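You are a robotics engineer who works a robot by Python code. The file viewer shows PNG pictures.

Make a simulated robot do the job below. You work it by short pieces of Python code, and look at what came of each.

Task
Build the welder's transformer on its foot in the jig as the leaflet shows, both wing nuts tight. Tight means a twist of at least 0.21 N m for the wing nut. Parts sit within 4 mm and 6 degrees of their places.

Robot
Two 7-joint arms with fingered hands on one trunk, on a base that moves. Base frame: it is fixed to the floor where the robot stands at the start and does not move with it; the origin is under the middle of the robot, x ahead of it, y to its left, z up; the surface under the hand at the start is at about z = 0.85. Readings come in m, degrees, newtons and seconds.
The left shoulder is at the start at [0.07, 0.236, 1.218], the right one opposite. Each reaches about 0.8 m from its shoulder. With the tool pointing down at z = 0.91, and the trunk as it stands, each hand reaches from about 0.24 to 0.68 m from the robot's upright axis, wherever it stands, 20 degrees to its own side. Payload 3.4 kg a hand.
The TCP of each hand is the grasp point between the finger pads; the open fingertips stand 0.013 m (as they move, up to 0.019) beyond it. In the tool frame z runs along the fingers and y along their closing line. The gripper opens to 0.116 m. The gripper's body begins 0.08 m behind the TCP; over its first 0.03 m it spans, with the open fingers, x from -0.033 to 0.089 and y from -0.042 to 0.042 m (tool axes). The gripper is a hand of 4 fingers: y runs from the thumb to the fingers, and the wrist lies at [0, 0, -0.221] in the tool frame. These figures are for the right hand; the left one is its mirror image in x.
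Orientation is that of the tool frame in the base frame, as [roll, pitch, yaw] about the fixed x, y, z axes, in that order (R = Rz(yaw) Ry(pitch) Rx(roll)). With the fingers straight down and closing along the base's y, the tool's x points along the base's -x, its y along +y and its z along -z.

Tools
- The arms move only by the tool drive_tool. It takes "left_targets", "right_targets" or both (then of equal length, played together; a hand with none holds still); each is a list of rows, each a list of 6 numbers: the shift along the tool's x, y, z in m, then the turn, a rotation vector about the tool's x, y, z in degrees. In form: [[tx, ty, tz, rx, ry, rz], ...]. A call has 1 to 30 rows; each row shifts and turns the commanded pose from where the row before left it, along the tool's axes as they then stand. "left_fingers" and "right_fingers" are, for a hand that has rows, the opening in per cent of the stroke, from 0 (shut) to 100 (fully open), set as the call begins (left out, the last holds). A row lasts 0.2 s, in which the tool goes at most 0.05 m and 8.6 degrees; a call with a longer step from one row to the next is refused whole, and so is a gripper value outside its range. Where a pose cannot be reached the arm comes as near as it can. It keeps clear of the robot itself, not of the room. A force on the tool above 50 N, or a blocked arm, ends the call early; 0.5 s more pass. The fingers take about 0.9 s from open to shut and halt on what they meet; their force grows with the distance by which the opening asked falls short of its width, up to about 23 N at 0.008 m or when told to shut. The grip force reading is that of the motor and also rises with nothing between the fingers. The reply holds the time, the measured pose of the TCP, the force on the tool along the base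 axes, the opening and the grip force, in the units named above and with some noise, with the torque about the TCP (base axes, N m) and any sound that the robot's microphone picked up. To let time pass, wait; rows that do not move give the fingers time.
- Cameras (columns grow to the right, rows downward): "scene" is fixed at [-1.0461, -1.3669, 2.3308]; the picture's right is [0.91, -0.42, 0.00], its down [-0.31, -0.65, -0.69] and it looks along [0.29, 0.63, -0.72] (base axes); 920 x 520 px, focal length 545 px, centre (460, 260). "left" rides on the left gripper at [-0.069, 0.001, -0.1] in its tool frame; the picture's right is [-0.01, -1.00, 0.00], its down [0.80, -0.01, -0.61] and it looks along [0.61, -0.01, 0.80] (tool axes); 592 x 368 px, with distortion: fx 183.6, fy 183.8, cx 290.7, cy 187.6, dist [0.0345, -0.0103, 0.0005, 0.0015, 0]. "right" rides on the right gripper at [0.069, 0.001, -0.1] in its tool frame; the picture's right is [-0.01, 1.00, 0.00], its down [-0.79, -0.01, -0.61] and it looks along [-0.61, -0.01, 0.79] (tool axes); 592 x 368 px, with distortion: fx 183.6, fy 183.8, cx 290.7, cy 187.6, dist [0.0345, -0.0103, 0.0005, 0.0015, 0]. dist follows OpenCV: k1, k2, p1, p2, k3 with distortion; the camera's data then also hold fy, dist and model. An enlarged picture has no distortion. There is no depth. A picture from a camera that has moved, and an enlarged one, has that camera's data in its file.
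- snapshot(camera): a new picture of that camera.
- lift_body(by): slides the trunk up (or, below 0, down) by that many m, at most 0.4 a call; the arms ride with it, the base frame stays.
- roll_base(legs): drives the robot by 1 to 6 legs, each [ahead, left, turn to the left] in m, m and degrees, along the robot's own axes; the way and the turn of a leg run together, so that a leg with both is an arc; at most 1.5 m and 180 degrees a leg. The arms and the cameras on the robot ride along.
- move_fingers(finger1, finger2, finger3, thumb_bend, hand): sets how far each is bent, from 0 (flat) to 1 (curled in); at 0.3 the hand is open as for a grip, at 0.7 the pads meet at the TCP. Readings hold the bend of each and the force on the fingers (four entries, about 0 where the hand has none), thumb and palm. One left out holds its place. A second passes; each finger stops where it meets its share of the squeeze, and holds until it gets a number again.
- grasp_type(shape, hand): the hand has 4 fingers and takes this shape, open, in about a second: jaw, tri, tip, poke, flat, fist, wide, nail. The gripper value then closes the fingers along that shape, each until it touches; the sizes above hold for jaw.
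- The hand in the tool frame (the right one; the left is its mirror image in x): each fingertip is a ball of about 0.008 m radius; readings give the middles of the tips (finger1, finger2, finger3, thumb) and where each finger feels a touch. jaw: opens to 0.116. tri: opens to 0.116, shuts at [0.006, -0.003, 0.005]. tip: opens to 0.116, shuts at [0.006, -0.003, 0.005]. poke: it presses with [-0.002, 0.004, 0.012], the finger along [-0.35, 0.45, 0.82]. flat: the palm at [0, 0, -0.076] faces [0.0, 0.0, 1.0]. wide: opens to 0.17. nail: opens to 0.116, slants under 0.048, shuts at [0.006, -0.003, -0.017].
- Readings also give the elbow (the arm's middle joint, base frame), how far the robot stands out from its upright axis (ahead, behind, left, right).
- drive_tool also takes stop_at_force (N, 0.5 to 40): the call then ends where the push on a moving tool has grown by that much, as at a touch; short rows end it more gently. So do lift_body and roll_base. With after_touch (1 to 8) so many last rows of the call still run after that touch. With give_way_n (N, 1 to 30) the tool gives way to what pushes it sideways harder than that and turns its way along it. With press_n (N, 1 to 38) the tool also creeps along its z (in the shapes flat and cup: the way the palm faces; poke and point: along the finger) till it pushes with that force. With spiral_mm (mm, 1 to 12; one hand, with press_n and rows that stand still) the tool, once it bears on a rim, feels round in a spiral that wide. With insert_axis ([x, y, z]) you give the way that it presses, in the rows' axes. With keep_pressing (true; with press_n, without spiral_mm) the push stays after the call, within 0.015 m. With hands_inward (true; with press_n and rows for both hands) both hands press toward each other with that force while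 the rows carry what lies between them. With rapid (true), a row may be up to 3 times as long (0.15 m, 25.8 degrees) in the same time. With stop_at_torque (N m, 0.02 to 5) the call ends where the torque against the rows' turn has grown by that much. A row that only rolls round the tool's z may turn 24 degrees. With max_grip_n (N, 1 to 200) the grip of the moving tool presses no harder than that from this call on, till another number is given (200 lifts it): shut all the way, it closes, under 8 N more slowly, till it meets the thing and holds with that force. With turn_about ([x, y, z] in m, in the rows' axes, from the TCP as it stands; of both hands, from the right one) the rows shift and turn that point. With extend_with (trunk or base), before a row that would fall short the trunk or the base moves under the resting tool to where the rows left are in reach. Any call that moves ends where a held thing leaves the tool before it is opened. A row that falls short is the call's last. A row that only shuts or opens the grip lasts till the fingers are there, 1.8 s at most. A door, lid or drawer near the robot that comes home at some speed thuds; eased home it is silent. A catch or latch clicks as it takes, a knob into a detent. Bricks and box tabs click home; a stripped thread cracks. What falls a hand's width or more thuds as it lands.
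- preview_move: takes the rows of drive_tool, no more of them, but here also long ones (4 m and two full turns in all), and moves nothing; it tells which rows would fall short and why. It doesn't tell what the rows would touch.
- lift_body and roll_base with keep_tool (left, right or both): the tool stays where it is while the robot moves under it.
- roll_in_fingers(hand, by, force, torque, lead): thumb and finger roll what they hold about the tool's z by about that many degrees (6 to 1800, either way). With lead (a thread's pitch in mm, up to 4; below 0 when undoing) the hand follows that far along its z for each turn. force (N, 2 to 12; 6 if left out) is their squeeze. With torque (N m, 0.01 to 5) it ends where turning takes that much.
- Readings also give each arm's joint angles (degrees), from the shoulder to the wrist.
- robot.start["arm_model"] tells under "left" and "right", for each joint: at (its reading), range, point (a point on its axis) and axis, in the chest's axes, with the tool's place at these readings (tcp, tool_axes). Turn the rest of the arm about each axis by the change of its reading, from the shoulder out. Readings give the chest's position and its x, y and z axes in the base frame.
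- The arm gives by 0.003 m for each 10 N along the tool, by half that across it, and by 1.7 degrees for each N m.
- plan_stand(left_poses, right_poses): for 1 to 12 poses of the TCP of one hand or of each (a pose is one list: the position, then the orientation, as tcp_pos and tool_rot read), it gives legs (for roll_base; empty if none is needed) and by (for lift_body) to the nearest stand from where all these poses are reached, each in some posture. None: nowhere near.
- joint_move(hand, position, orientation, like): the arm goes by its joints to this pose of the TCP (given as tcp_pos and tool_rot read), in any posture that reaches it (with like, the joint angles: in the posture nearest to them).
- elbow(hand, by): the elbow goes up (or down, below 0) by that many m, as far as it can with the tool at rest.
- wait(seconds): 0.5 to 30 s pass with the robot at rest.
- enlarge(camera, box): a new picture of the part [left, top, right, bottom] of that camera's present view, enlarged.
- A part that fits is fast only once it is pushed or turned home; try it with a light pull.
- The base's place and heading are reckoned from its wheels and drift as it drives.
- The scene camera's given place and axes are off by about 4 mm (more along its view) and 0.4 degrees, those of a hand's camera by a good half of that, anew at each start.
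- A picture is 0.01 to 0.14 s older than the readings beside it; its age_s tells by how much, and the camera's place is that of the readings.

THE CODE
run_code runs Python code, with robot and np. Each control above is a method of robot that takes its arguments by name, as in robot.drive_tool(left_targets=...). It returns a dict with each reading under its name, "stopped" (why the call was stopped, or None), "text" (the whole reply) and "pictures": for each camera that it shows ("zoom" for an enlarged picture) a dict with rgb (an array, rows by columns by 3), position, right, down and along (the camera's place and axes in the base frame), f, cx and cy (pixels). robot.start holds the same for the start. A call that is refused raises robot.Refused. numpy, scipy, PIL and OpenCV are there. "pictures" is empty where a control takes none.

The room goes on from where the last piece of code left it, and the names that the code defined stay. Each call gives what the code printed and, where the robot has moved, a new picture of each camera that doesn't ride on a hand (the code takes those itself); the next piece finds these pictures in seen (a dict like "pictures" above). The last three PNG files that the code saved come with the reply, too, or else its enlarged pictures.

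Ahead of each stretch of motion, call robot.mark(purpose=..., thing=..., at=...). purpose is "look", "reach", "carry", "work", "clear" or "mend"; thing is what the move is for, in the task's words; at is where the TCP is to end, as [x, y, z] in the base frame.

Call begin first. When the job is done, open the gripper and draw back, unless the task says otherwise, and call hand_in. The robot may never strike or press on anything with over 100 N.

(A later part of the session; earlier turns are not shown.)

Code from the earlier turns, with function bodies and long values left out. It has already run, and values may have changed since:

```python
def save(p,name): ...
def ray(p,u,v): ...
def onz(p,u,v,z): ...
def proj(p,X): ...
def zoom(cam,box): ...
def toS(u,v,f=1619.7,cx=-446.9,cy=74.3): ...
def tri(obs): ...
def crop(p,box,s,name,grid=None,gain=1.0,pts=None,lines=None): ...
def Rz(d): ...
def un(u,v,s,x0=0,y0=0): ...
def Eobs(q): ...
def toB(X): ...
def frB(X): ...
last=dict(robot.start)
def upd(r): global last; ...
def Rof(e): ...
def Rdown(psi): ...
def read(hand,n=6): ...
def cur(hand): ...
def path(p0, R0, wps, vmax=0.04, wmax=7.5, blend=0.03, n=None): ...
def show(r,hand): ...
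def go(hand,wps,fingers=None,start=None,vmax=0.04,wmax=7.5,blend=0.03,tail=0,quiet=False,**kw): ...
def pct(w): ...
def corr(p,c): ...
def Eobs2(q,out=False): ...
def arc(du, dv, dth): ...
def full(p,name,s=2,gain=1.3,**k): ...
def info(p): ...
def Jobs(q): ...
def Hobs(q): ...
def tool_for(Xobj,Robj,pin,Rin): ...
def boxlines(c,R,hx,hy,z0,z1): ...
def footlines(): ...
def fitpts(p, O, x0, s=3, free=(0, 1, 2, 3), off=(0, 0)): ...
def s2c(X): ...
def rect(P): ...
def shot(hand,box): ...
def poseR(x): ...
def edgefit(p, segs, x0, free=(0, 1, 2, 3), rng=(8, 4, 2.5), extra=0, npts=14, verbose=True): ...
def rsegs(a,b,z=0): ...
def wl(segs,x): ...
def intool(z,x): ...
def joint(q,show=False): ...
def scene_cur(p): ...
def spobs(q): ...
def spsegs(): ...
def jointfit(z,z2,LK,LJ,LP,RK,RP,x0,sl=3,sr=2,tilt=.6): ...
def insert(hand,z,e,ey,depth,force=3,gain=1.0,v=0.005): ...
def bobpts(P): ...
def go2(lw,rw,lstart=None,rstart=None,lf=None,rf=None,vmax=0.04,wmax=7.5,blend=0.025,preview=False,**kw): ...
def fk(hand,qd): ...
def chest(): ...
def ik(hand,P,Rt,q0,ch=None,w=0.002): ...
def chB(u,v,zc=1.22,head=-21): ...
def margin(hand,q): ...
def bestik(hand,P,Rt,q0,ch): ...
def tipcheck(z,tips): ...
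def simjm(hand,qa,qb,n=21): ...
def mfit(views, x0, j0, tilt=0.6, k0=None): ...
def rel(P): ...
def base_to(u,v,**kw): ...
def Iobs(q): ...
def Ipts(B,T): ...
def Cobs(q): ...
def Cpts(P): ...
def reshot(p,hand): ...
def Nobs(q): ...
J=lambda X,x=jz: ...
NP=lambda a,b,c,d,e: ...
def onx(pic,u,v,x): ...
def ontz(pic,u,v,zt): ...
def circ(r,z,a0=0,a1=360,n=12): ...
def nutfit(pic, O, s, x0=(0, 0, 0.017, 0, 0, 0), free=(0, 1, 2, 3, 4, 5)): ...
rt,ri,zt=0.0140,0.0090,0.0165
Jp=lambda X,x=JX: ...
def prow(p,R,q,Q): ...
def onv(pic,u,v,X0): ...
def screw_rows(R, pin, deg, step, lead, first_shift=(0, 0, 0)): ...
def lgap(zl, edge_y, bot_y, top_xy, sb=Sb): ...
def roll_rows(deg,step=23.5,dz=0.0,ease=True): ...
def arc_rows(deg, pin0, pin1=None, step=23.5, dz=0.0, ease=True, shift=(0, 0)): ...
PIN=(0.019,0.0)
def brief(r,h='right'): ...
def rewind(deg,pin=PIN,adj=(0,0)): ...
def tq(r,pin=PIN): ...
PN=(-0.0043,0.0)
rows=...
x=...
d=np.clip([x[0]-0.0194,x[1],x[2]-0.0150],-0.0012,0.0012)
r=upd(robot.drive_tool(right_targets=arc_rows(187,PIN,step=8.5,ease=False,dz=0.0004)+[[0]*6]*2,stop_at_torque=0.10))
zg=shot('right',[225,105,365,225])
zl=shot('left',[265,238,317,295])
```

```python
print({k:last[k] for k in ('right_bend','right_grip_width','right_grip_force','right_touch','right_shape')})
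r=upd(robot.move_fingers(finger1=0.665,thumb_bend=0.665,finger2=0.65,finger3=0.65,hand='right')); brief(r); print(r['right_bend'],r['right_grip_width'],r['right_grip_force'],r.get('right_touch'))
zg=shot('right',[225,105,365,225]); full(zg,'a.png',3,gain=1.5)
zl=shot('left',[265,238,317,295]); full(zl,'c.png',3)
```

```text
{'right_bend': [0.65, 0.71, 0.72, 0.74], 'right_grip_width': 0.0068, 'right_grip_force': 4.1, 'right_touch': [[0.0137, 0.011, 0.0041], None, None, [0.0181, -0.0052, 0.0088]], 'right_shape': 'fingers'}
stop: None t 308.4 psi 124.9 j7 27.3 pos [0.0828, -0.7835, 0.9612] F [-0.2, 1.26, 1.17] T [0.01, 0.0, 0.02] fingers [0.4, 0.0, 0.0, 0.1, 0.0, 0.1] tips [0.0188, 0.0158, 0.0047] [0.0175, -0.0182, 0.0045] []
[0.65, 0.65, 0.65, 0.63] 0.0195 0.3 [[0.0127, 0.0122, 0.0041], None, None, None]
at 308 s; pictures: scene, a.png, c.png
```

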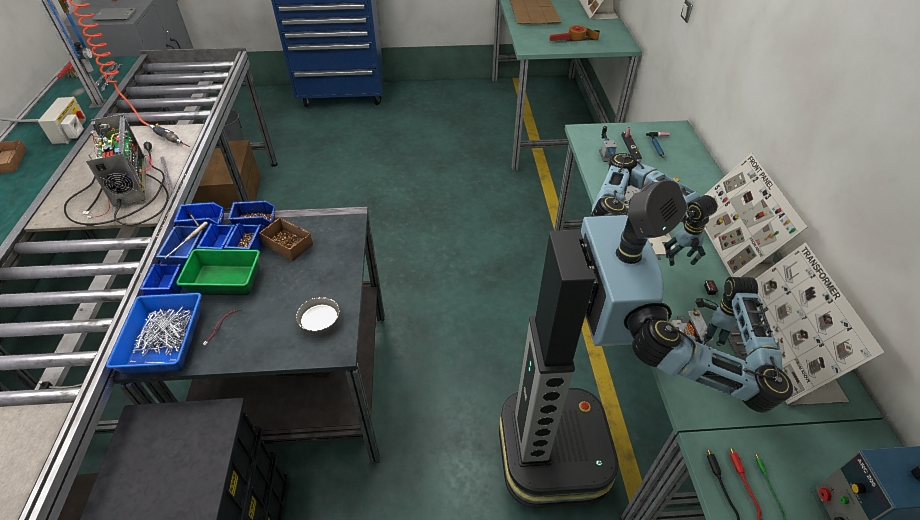

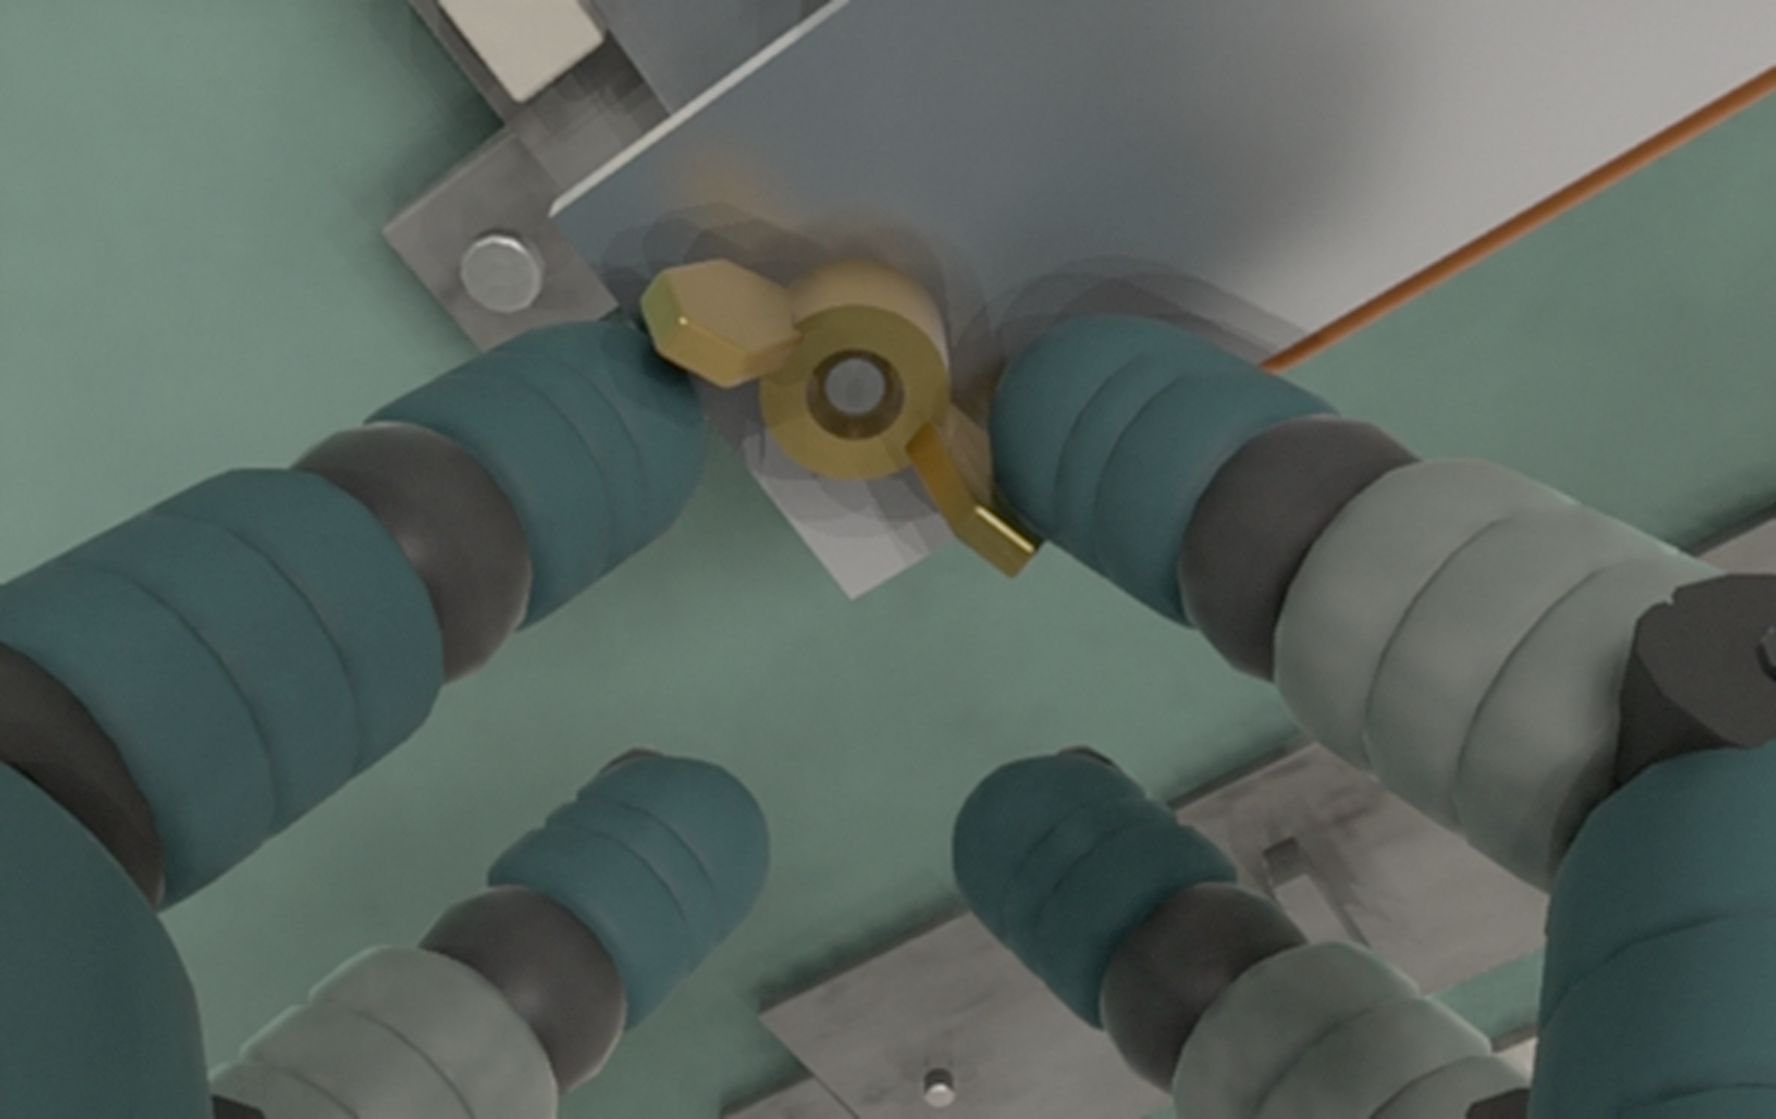

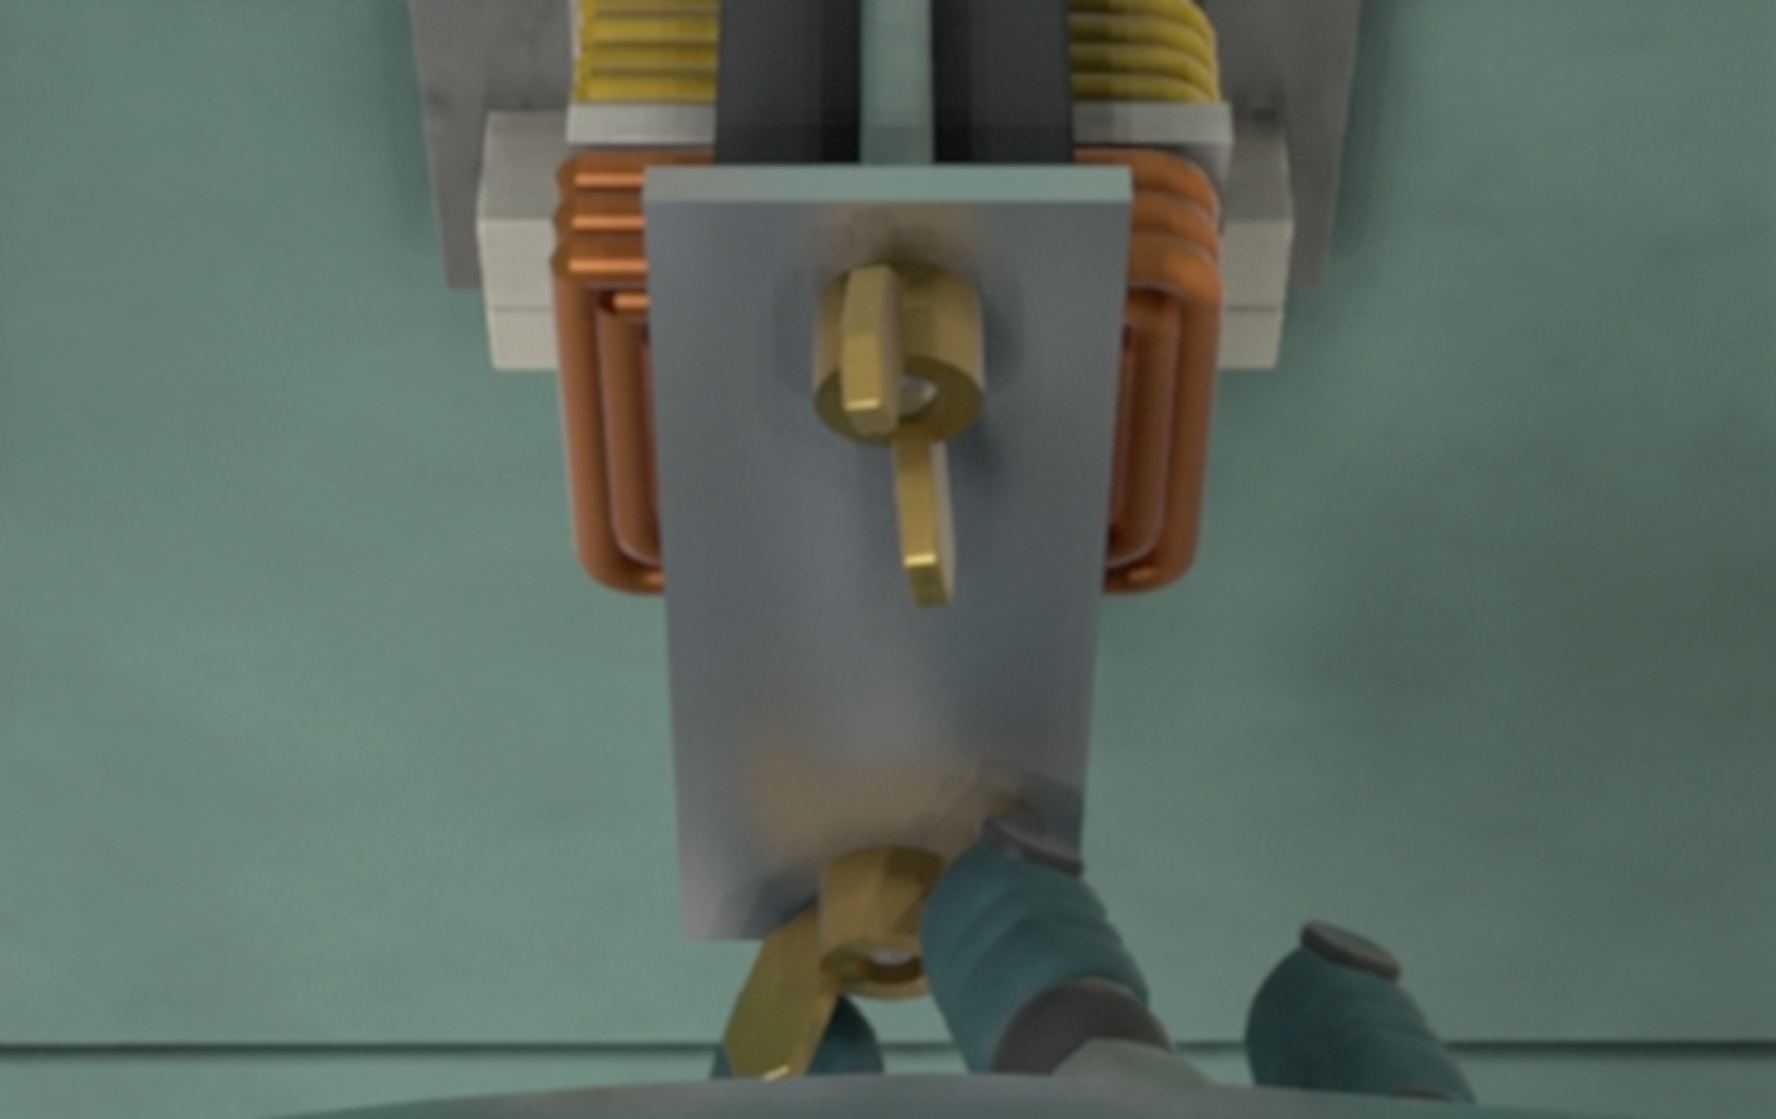

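```python
r=upd(robot.move_fingers(finger1=0.675,thumb_bend=0.675,hand='right')); brief(r); print(r['right_bend'],r['right_grip_width'],r['right_grip_force'],r.get('right_touch'))
rows=[[0.0011,0,0.0005,0,0,0]]+arc_rows(136,PIN,step=8.0,ease=False,dz=0.0003)+[[0]*6]*2
r=upd(robot.drive_tool(right_targets=rows,stop_at_torque=0.10)); brief(r); print(r['right_bend'],r.get('right_touch'),'torque about stud',tq(r))
zg=shot('right',[225,105,365,225]); full(zg,'a.png',3,gain=1.5)
zl=shot('left',[265,238,317,295]); full(zl,'c.png',3)
```

```text
stop: None t 309.9 psi 124.8 j7 27.1 pos [0.0824, -0.7835, 0.9603] F [-1.11, 0.38, 0.49] T [-0.01, 0.02, 0.02] fingers [1.6, 0.0, 0.0, 0.0, 1.2, 0.1] tips [0.0192, 0.0138, 0.0047] [0.019, -0.0128, 0.005] []
[0.65, 0.65, 0.65, 0.67] 0.0122 1.7 [[0.0128, 0.0095, 0.0047], None, None, [0.0191, -0.0065, 0.008]]
stop: None t 314.4 psi -10.9 j7 168.2 pos [0.0533, -0.7645, 0.9602] F [0.89, -1.77, 0.43] T [0.0, 0.02, 0.06] fingers [3.5, 0.0, 0.0, 0.0, 1.3, 0.0] tips [0.019, 0.0136, 0.0051] [0.0188, -0.0126, 0.0058] []
[0.67, 0.65, 0.65, 0.67] [[0.0149, 0.0093, 0.0048], None, None, [0.0231, -0.009, 0.0058]] torque about stud 0.08981512017954424
at 314 s; pictures: scene, a.png, c.png
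```

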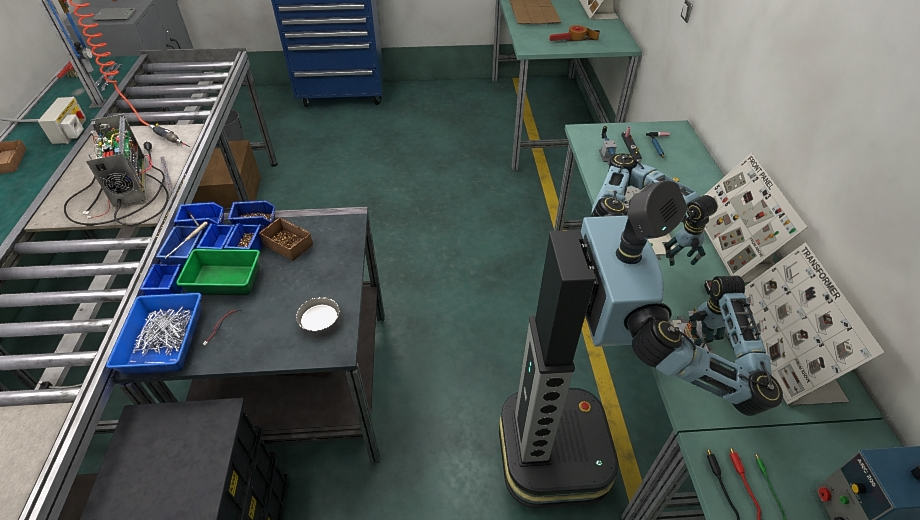

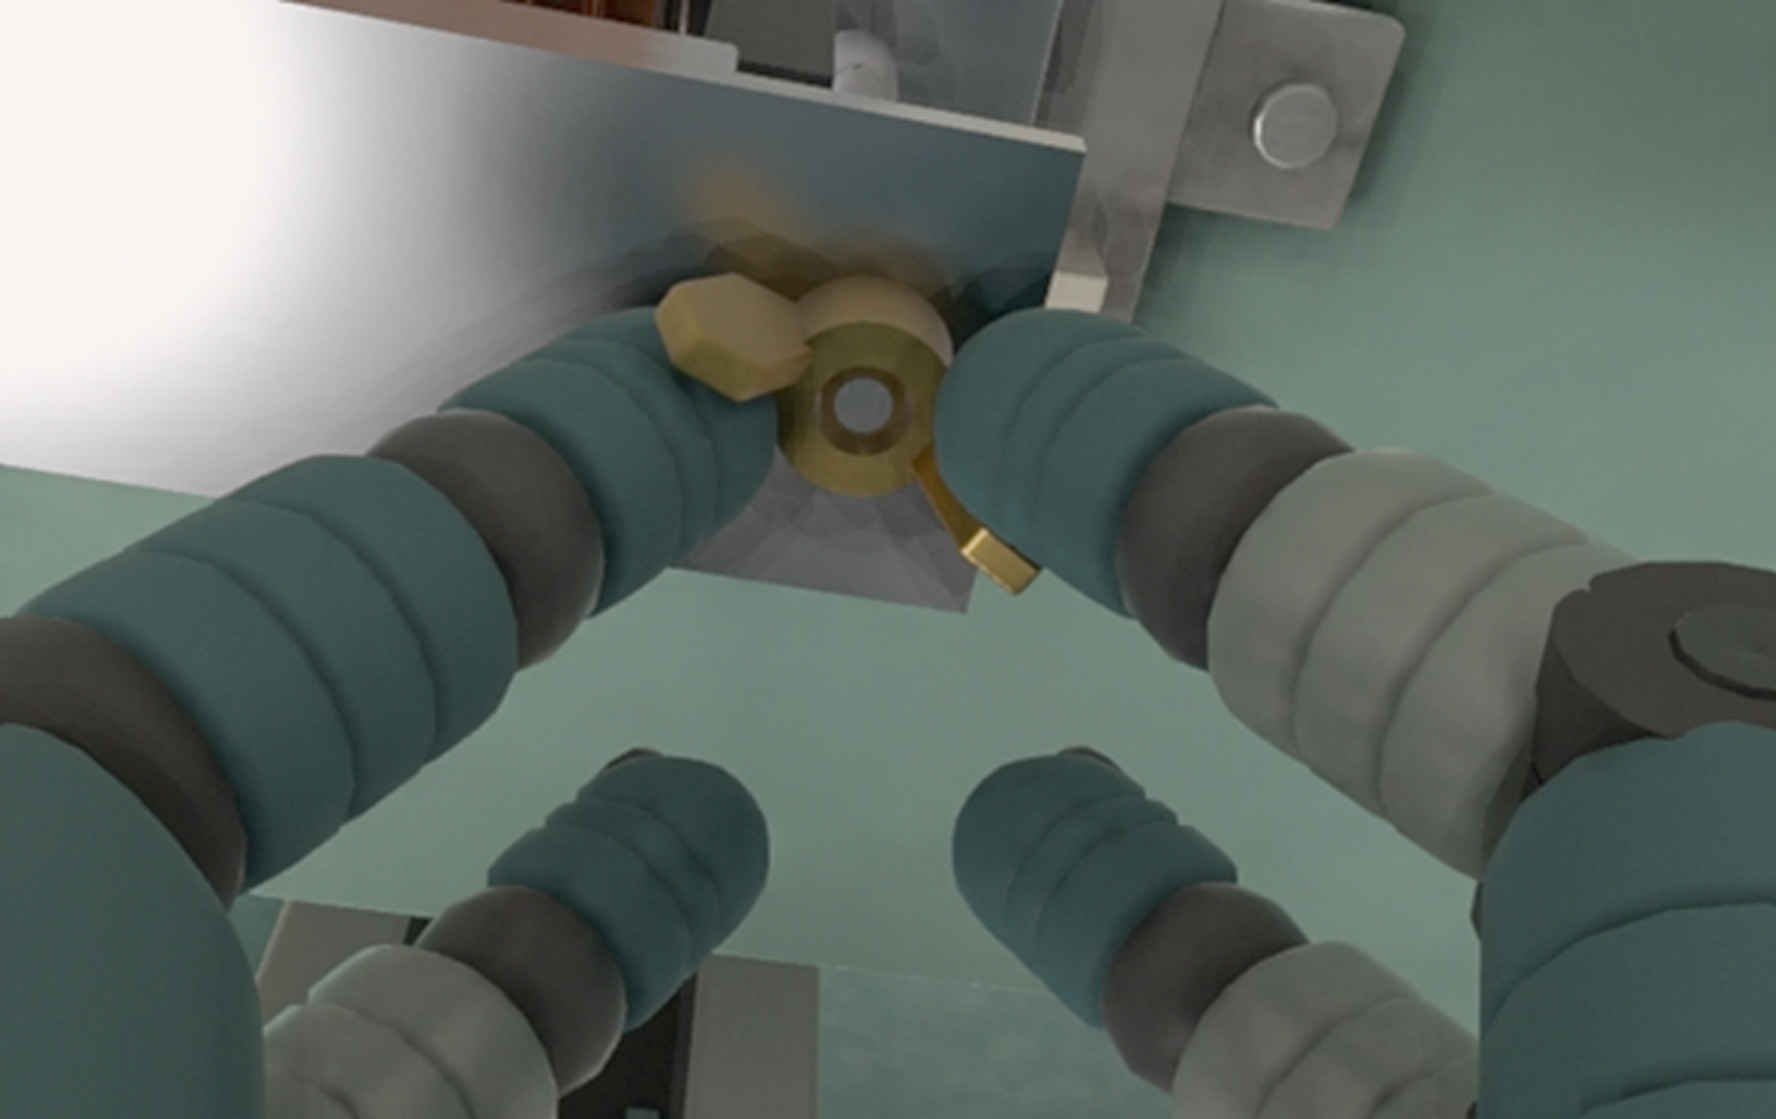

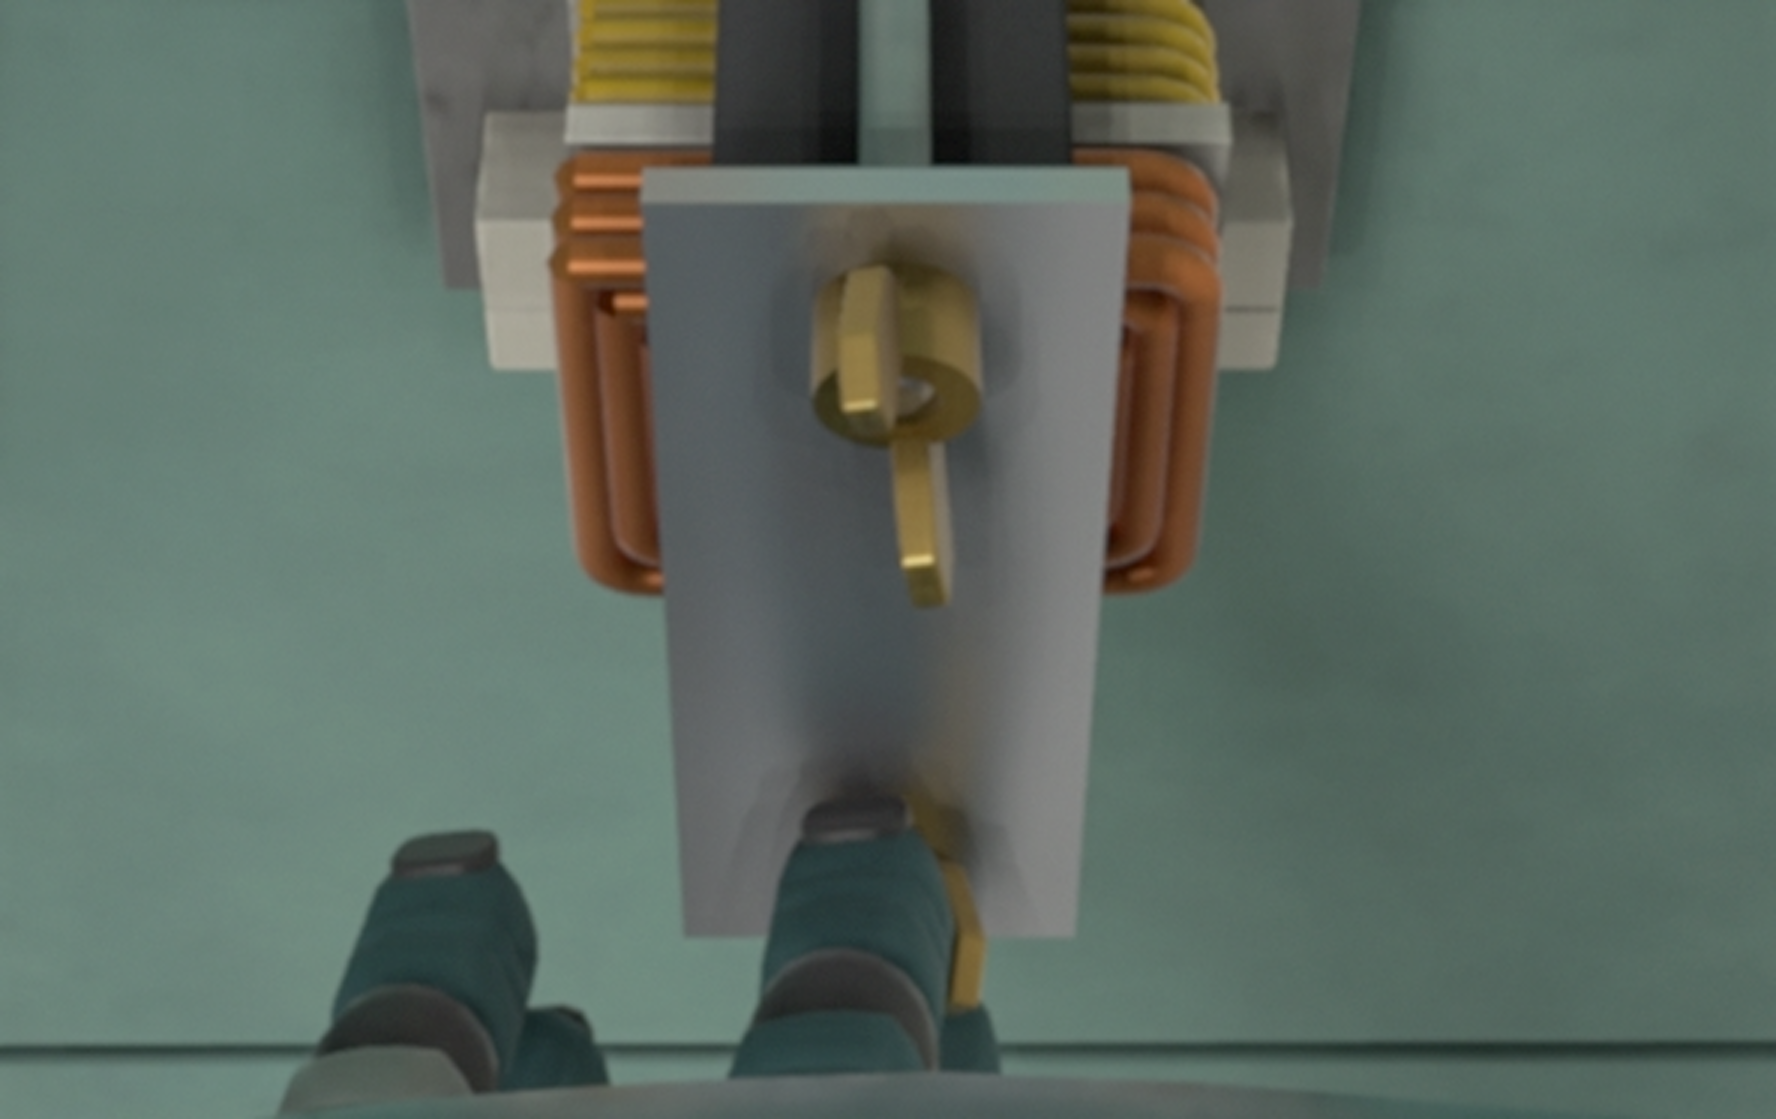

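```python
r=rewind(191,adj=(0.0,0.0)); brief(r)
zg=shot('right',[225,105,365,225]); full(zg,'a.png',3,gain=1.5)
```

```text
stop: None t 318.2 psi 179.9 j7 -26.2 pos [0.0917, -0.7664, 0.9607] F [0.4, -0.9, -0.1] T [-0.02, 0.03, 0.0] fingers [0.0, 0.0, 0.0, 0.0, 0.1, 0.1] tips [0.0191, 0.0264, 0.0056] [0.0197, -0.0258, 0.0045] []
at 318 s; pictures: scene, a.png
```

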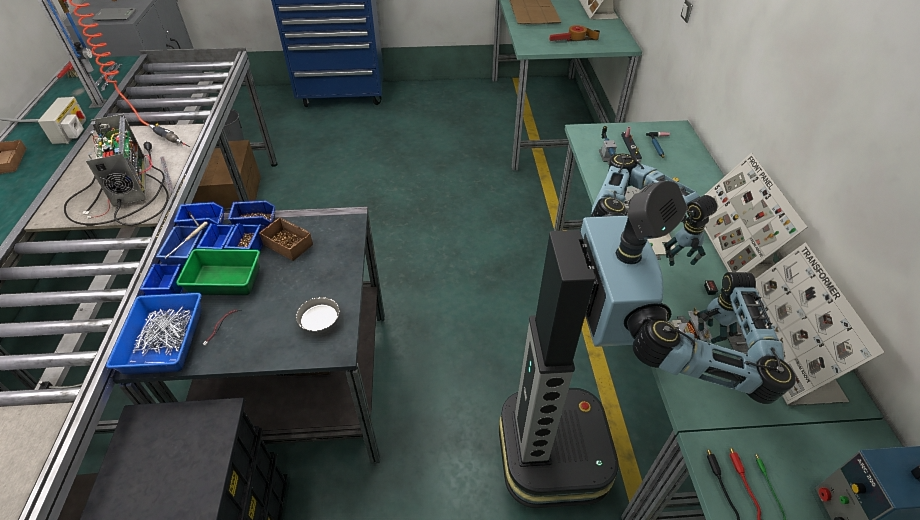

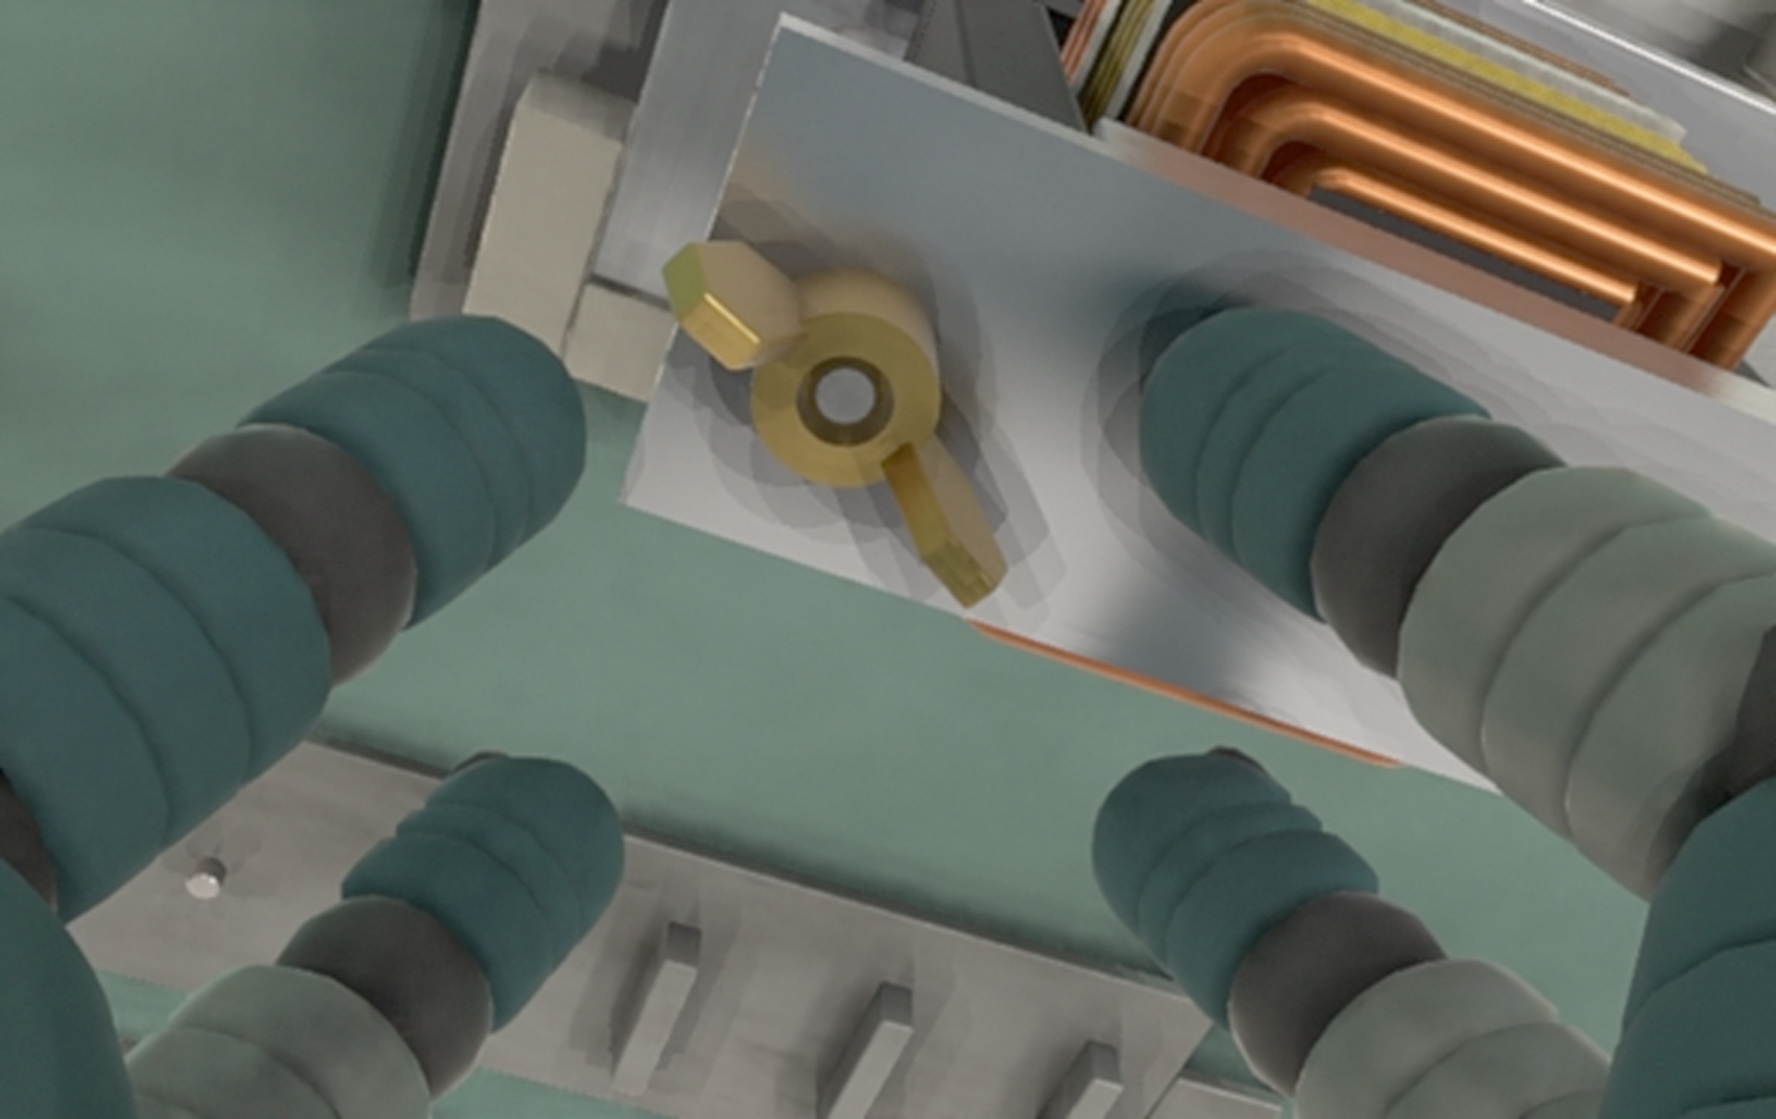

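```python
x=nutfit(zg,[((0,0,.008),845,401),((rt,0,zt),692,310),((ri,0,zt),747,357),((-ri,0,zt),938,556),((-rt,0,zt),978,600)],3,x0=(0.019,0,0.016,0,0,-43),free=(0,1,2,5))
r=upd(robot.move_fingers(finger1=0.68,thumb_bend=0.68,finger2=0.62,finger3=0.62,hand='right')); brief(r); print(r['right_bend'])
rows=[[0.0005,-0.0006,0.0003,0,0,0]]+arc_rows(150,PIN,step=6.0,ease=False,dz=0.0002)+[[0]*6]*3
r=upd(robot.drive_tool(right_targets=rows,stop_at_torque=0.14)); brief(r); print(r['right_bend'],r.get('right_touch'),'torque about stud',tq(r))
zg=shot('right',[225,105,365,225]); full(zg,'a.png',3,gain=1.5)
zl=shot('left',[265,238,317,295]); full(zl,'c.png',3)
```

```text
nut bottom in tool mm [19.86 -0.86 15.68] rot [  0.     0.   -41.13] rms 1.08
stop: None t 319.6 psi 179.8 j7 -26.1 pos [0.0916, -0.7648, 0.9616] F [0.1, -1.12, 0.8] T [-0.01, 0.04, 0.0] fingers [2.8, 0.0, 0.0, 0.0, 5.3, 0.0] tips [0.0191, 0.0109, 0.005] [0.0186, -0.0064, 0.0032] []
[0.68, 0.62, 0.62, 0.69]
stop: stopped in row 6 (right hand): the held thing left the tool; the commanded pose is now the measured one t 321.2 psi 162.4 j7 -9.5 pos [0.0917, -0.7719, 0.9615] F [0.1, 2.7, -2.0] T [0.0, 0.02, -0.02] fingers [2.7, 0.0, 0.0, 0.0, 0.0, 0.0] tips [0.0192, 0.013, 0.0058] [0.0189, -0.0162, 0.0053] []
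[0.66, 0.62, 0.62, 0.66] [[0.014, 0.0093, 0.0052], None, None, None] torque about stud 0.029452608278651007
at 321 s; pictures: scene, a.png, c.png
```

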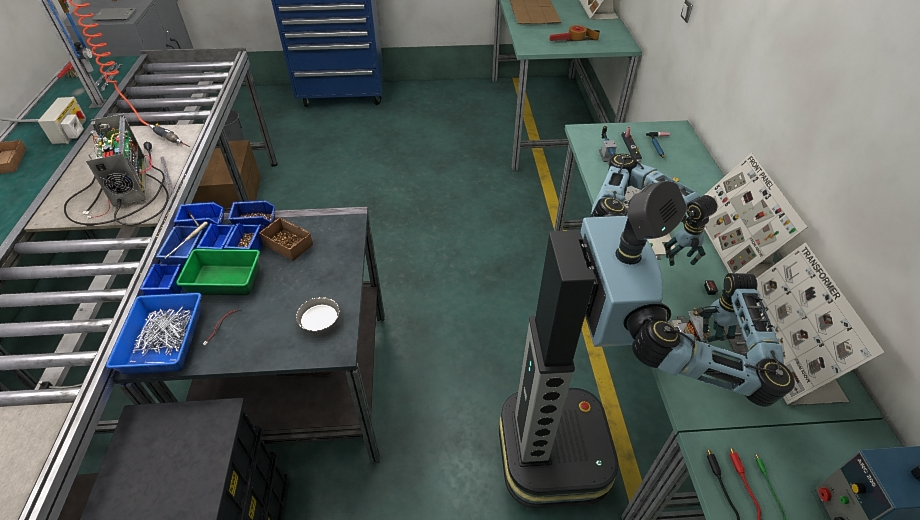

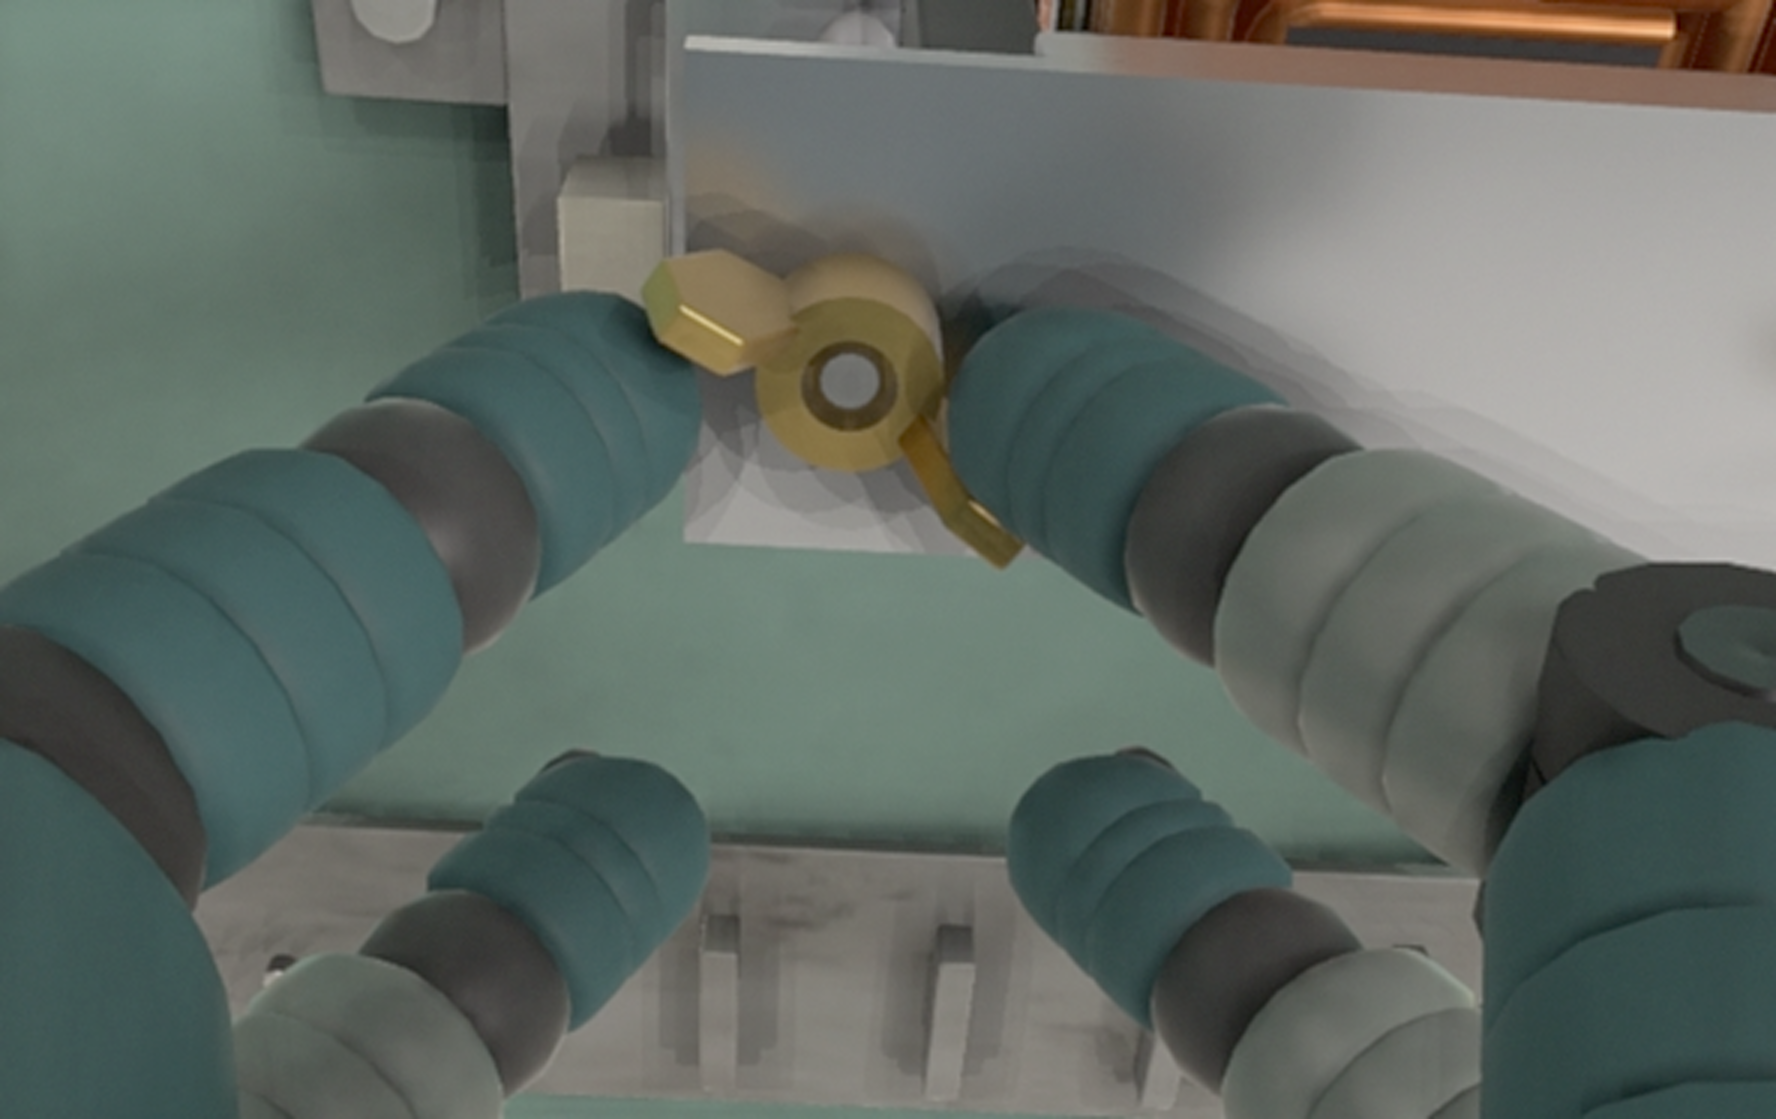

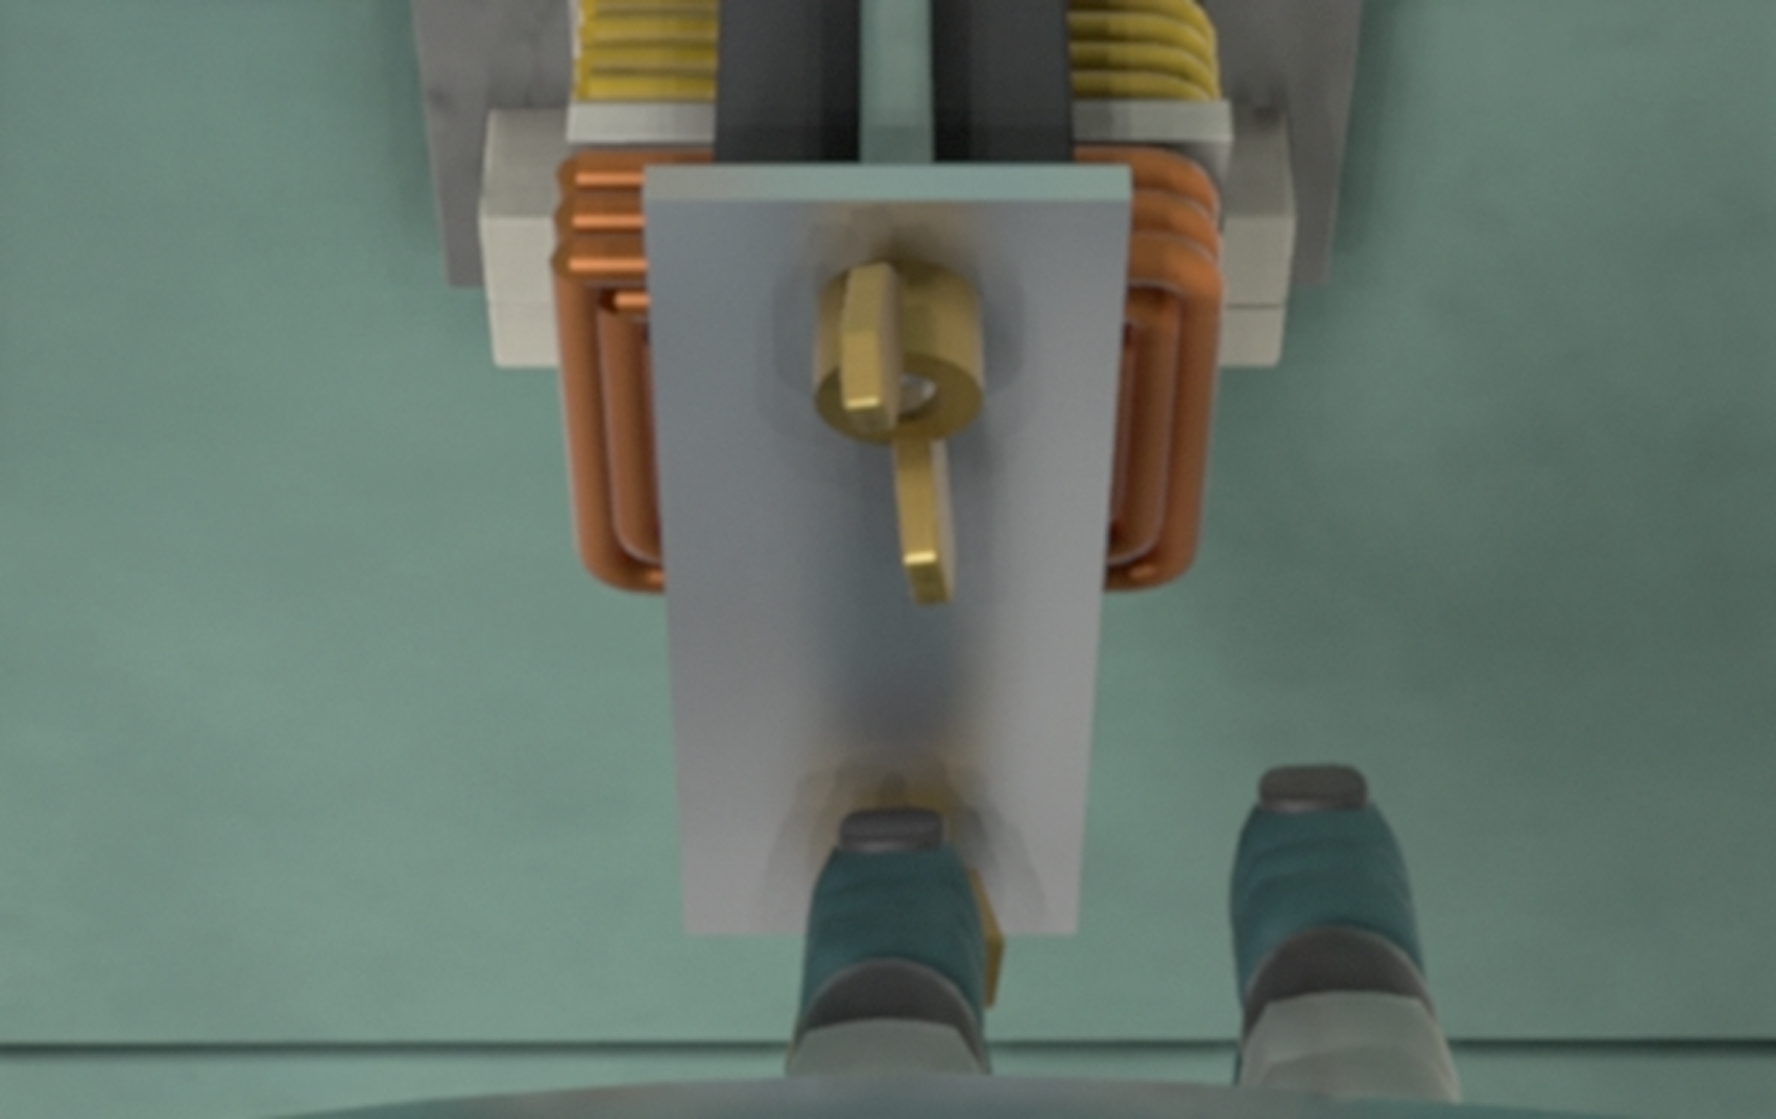

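```python
x=nutfit(zg,[((0,0,.008),849,386),((rt,0,zt),672,314),((ri,0,zt),734,357),((-ri,0,zt),960,517),((-rt,0,zt),1013,557)],3,x0=(0.019,0,0.016,0,0,-50),free=(0,1,2,5))
r=upd(robot.drive_tool(right_targets=[[0.0013,-0.0004,0.0012,0,0,0]]))
r=upd(robot.move_fingers(finger1=0.674,thumb_bend=0.674,hand='right')); brief(r); print(r['right_bend'],r.get('right_touch'))
rows=arc_rows(132,PIN,step=6.0,ease=False,dz=0.0002)+[[0]*6]*3
r=upd(robot.drive_tool(right_targets=rows,stop_at_torque=0.14)); brief(r); print(r['right_bend'],r.get('right_touch'),'torque about stud',tq(r))
zg=shot('right',[225,105,365,225]); full(zg,'a.png',3,gain=1.5)
zl=shot('left',[265,238,317,295]); full(zl,'c.png',3)
```

```text
nut bottom in tool mm [20.9  -0.5  16.48] rot [  0.     0.   -51.71] rms 0.60
stop: None t 323.5 psi 162.1 j7 -9.3 pos [0.0913, -0.7709, 0.9652] F [4.29, 4.73, 4.97] T [-0.02, 0.16, -0.09] fingers [0.2, 0.1, 0.0, 0.0, 7.9, 0.0] tips [0.0194, 0.0129, 0.0054] [0.0181, -0.0113, 0.0057] []
[0.67, 0.62, 0.62, 0.69] [None, None, None, [0.025, -0.0102, 0.0034]]
stop: None t 328.7 psi 30.6 j7 125.4 pos [0.0562, -0.7766, 0.9613] F [-0.56, -0.47, 0.5] T [-0.02, 0.0, 0.06] fingers [2.4, 0.0, 0.1, 0.0, 2.6, 0.0] tips [0.0194, 0.0129, 0.0054] [0.0218, -0.0154, 0.0023] []
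[0.67, 0.62, 0.62, 0.62] [[0.0138, 0.0095, 0.0047], None, None, [0.0258, -0.0105, 0.0015]] torque about stud 0.06226183217622899
at 329 s; pictures: scene, a.png, c.png
```

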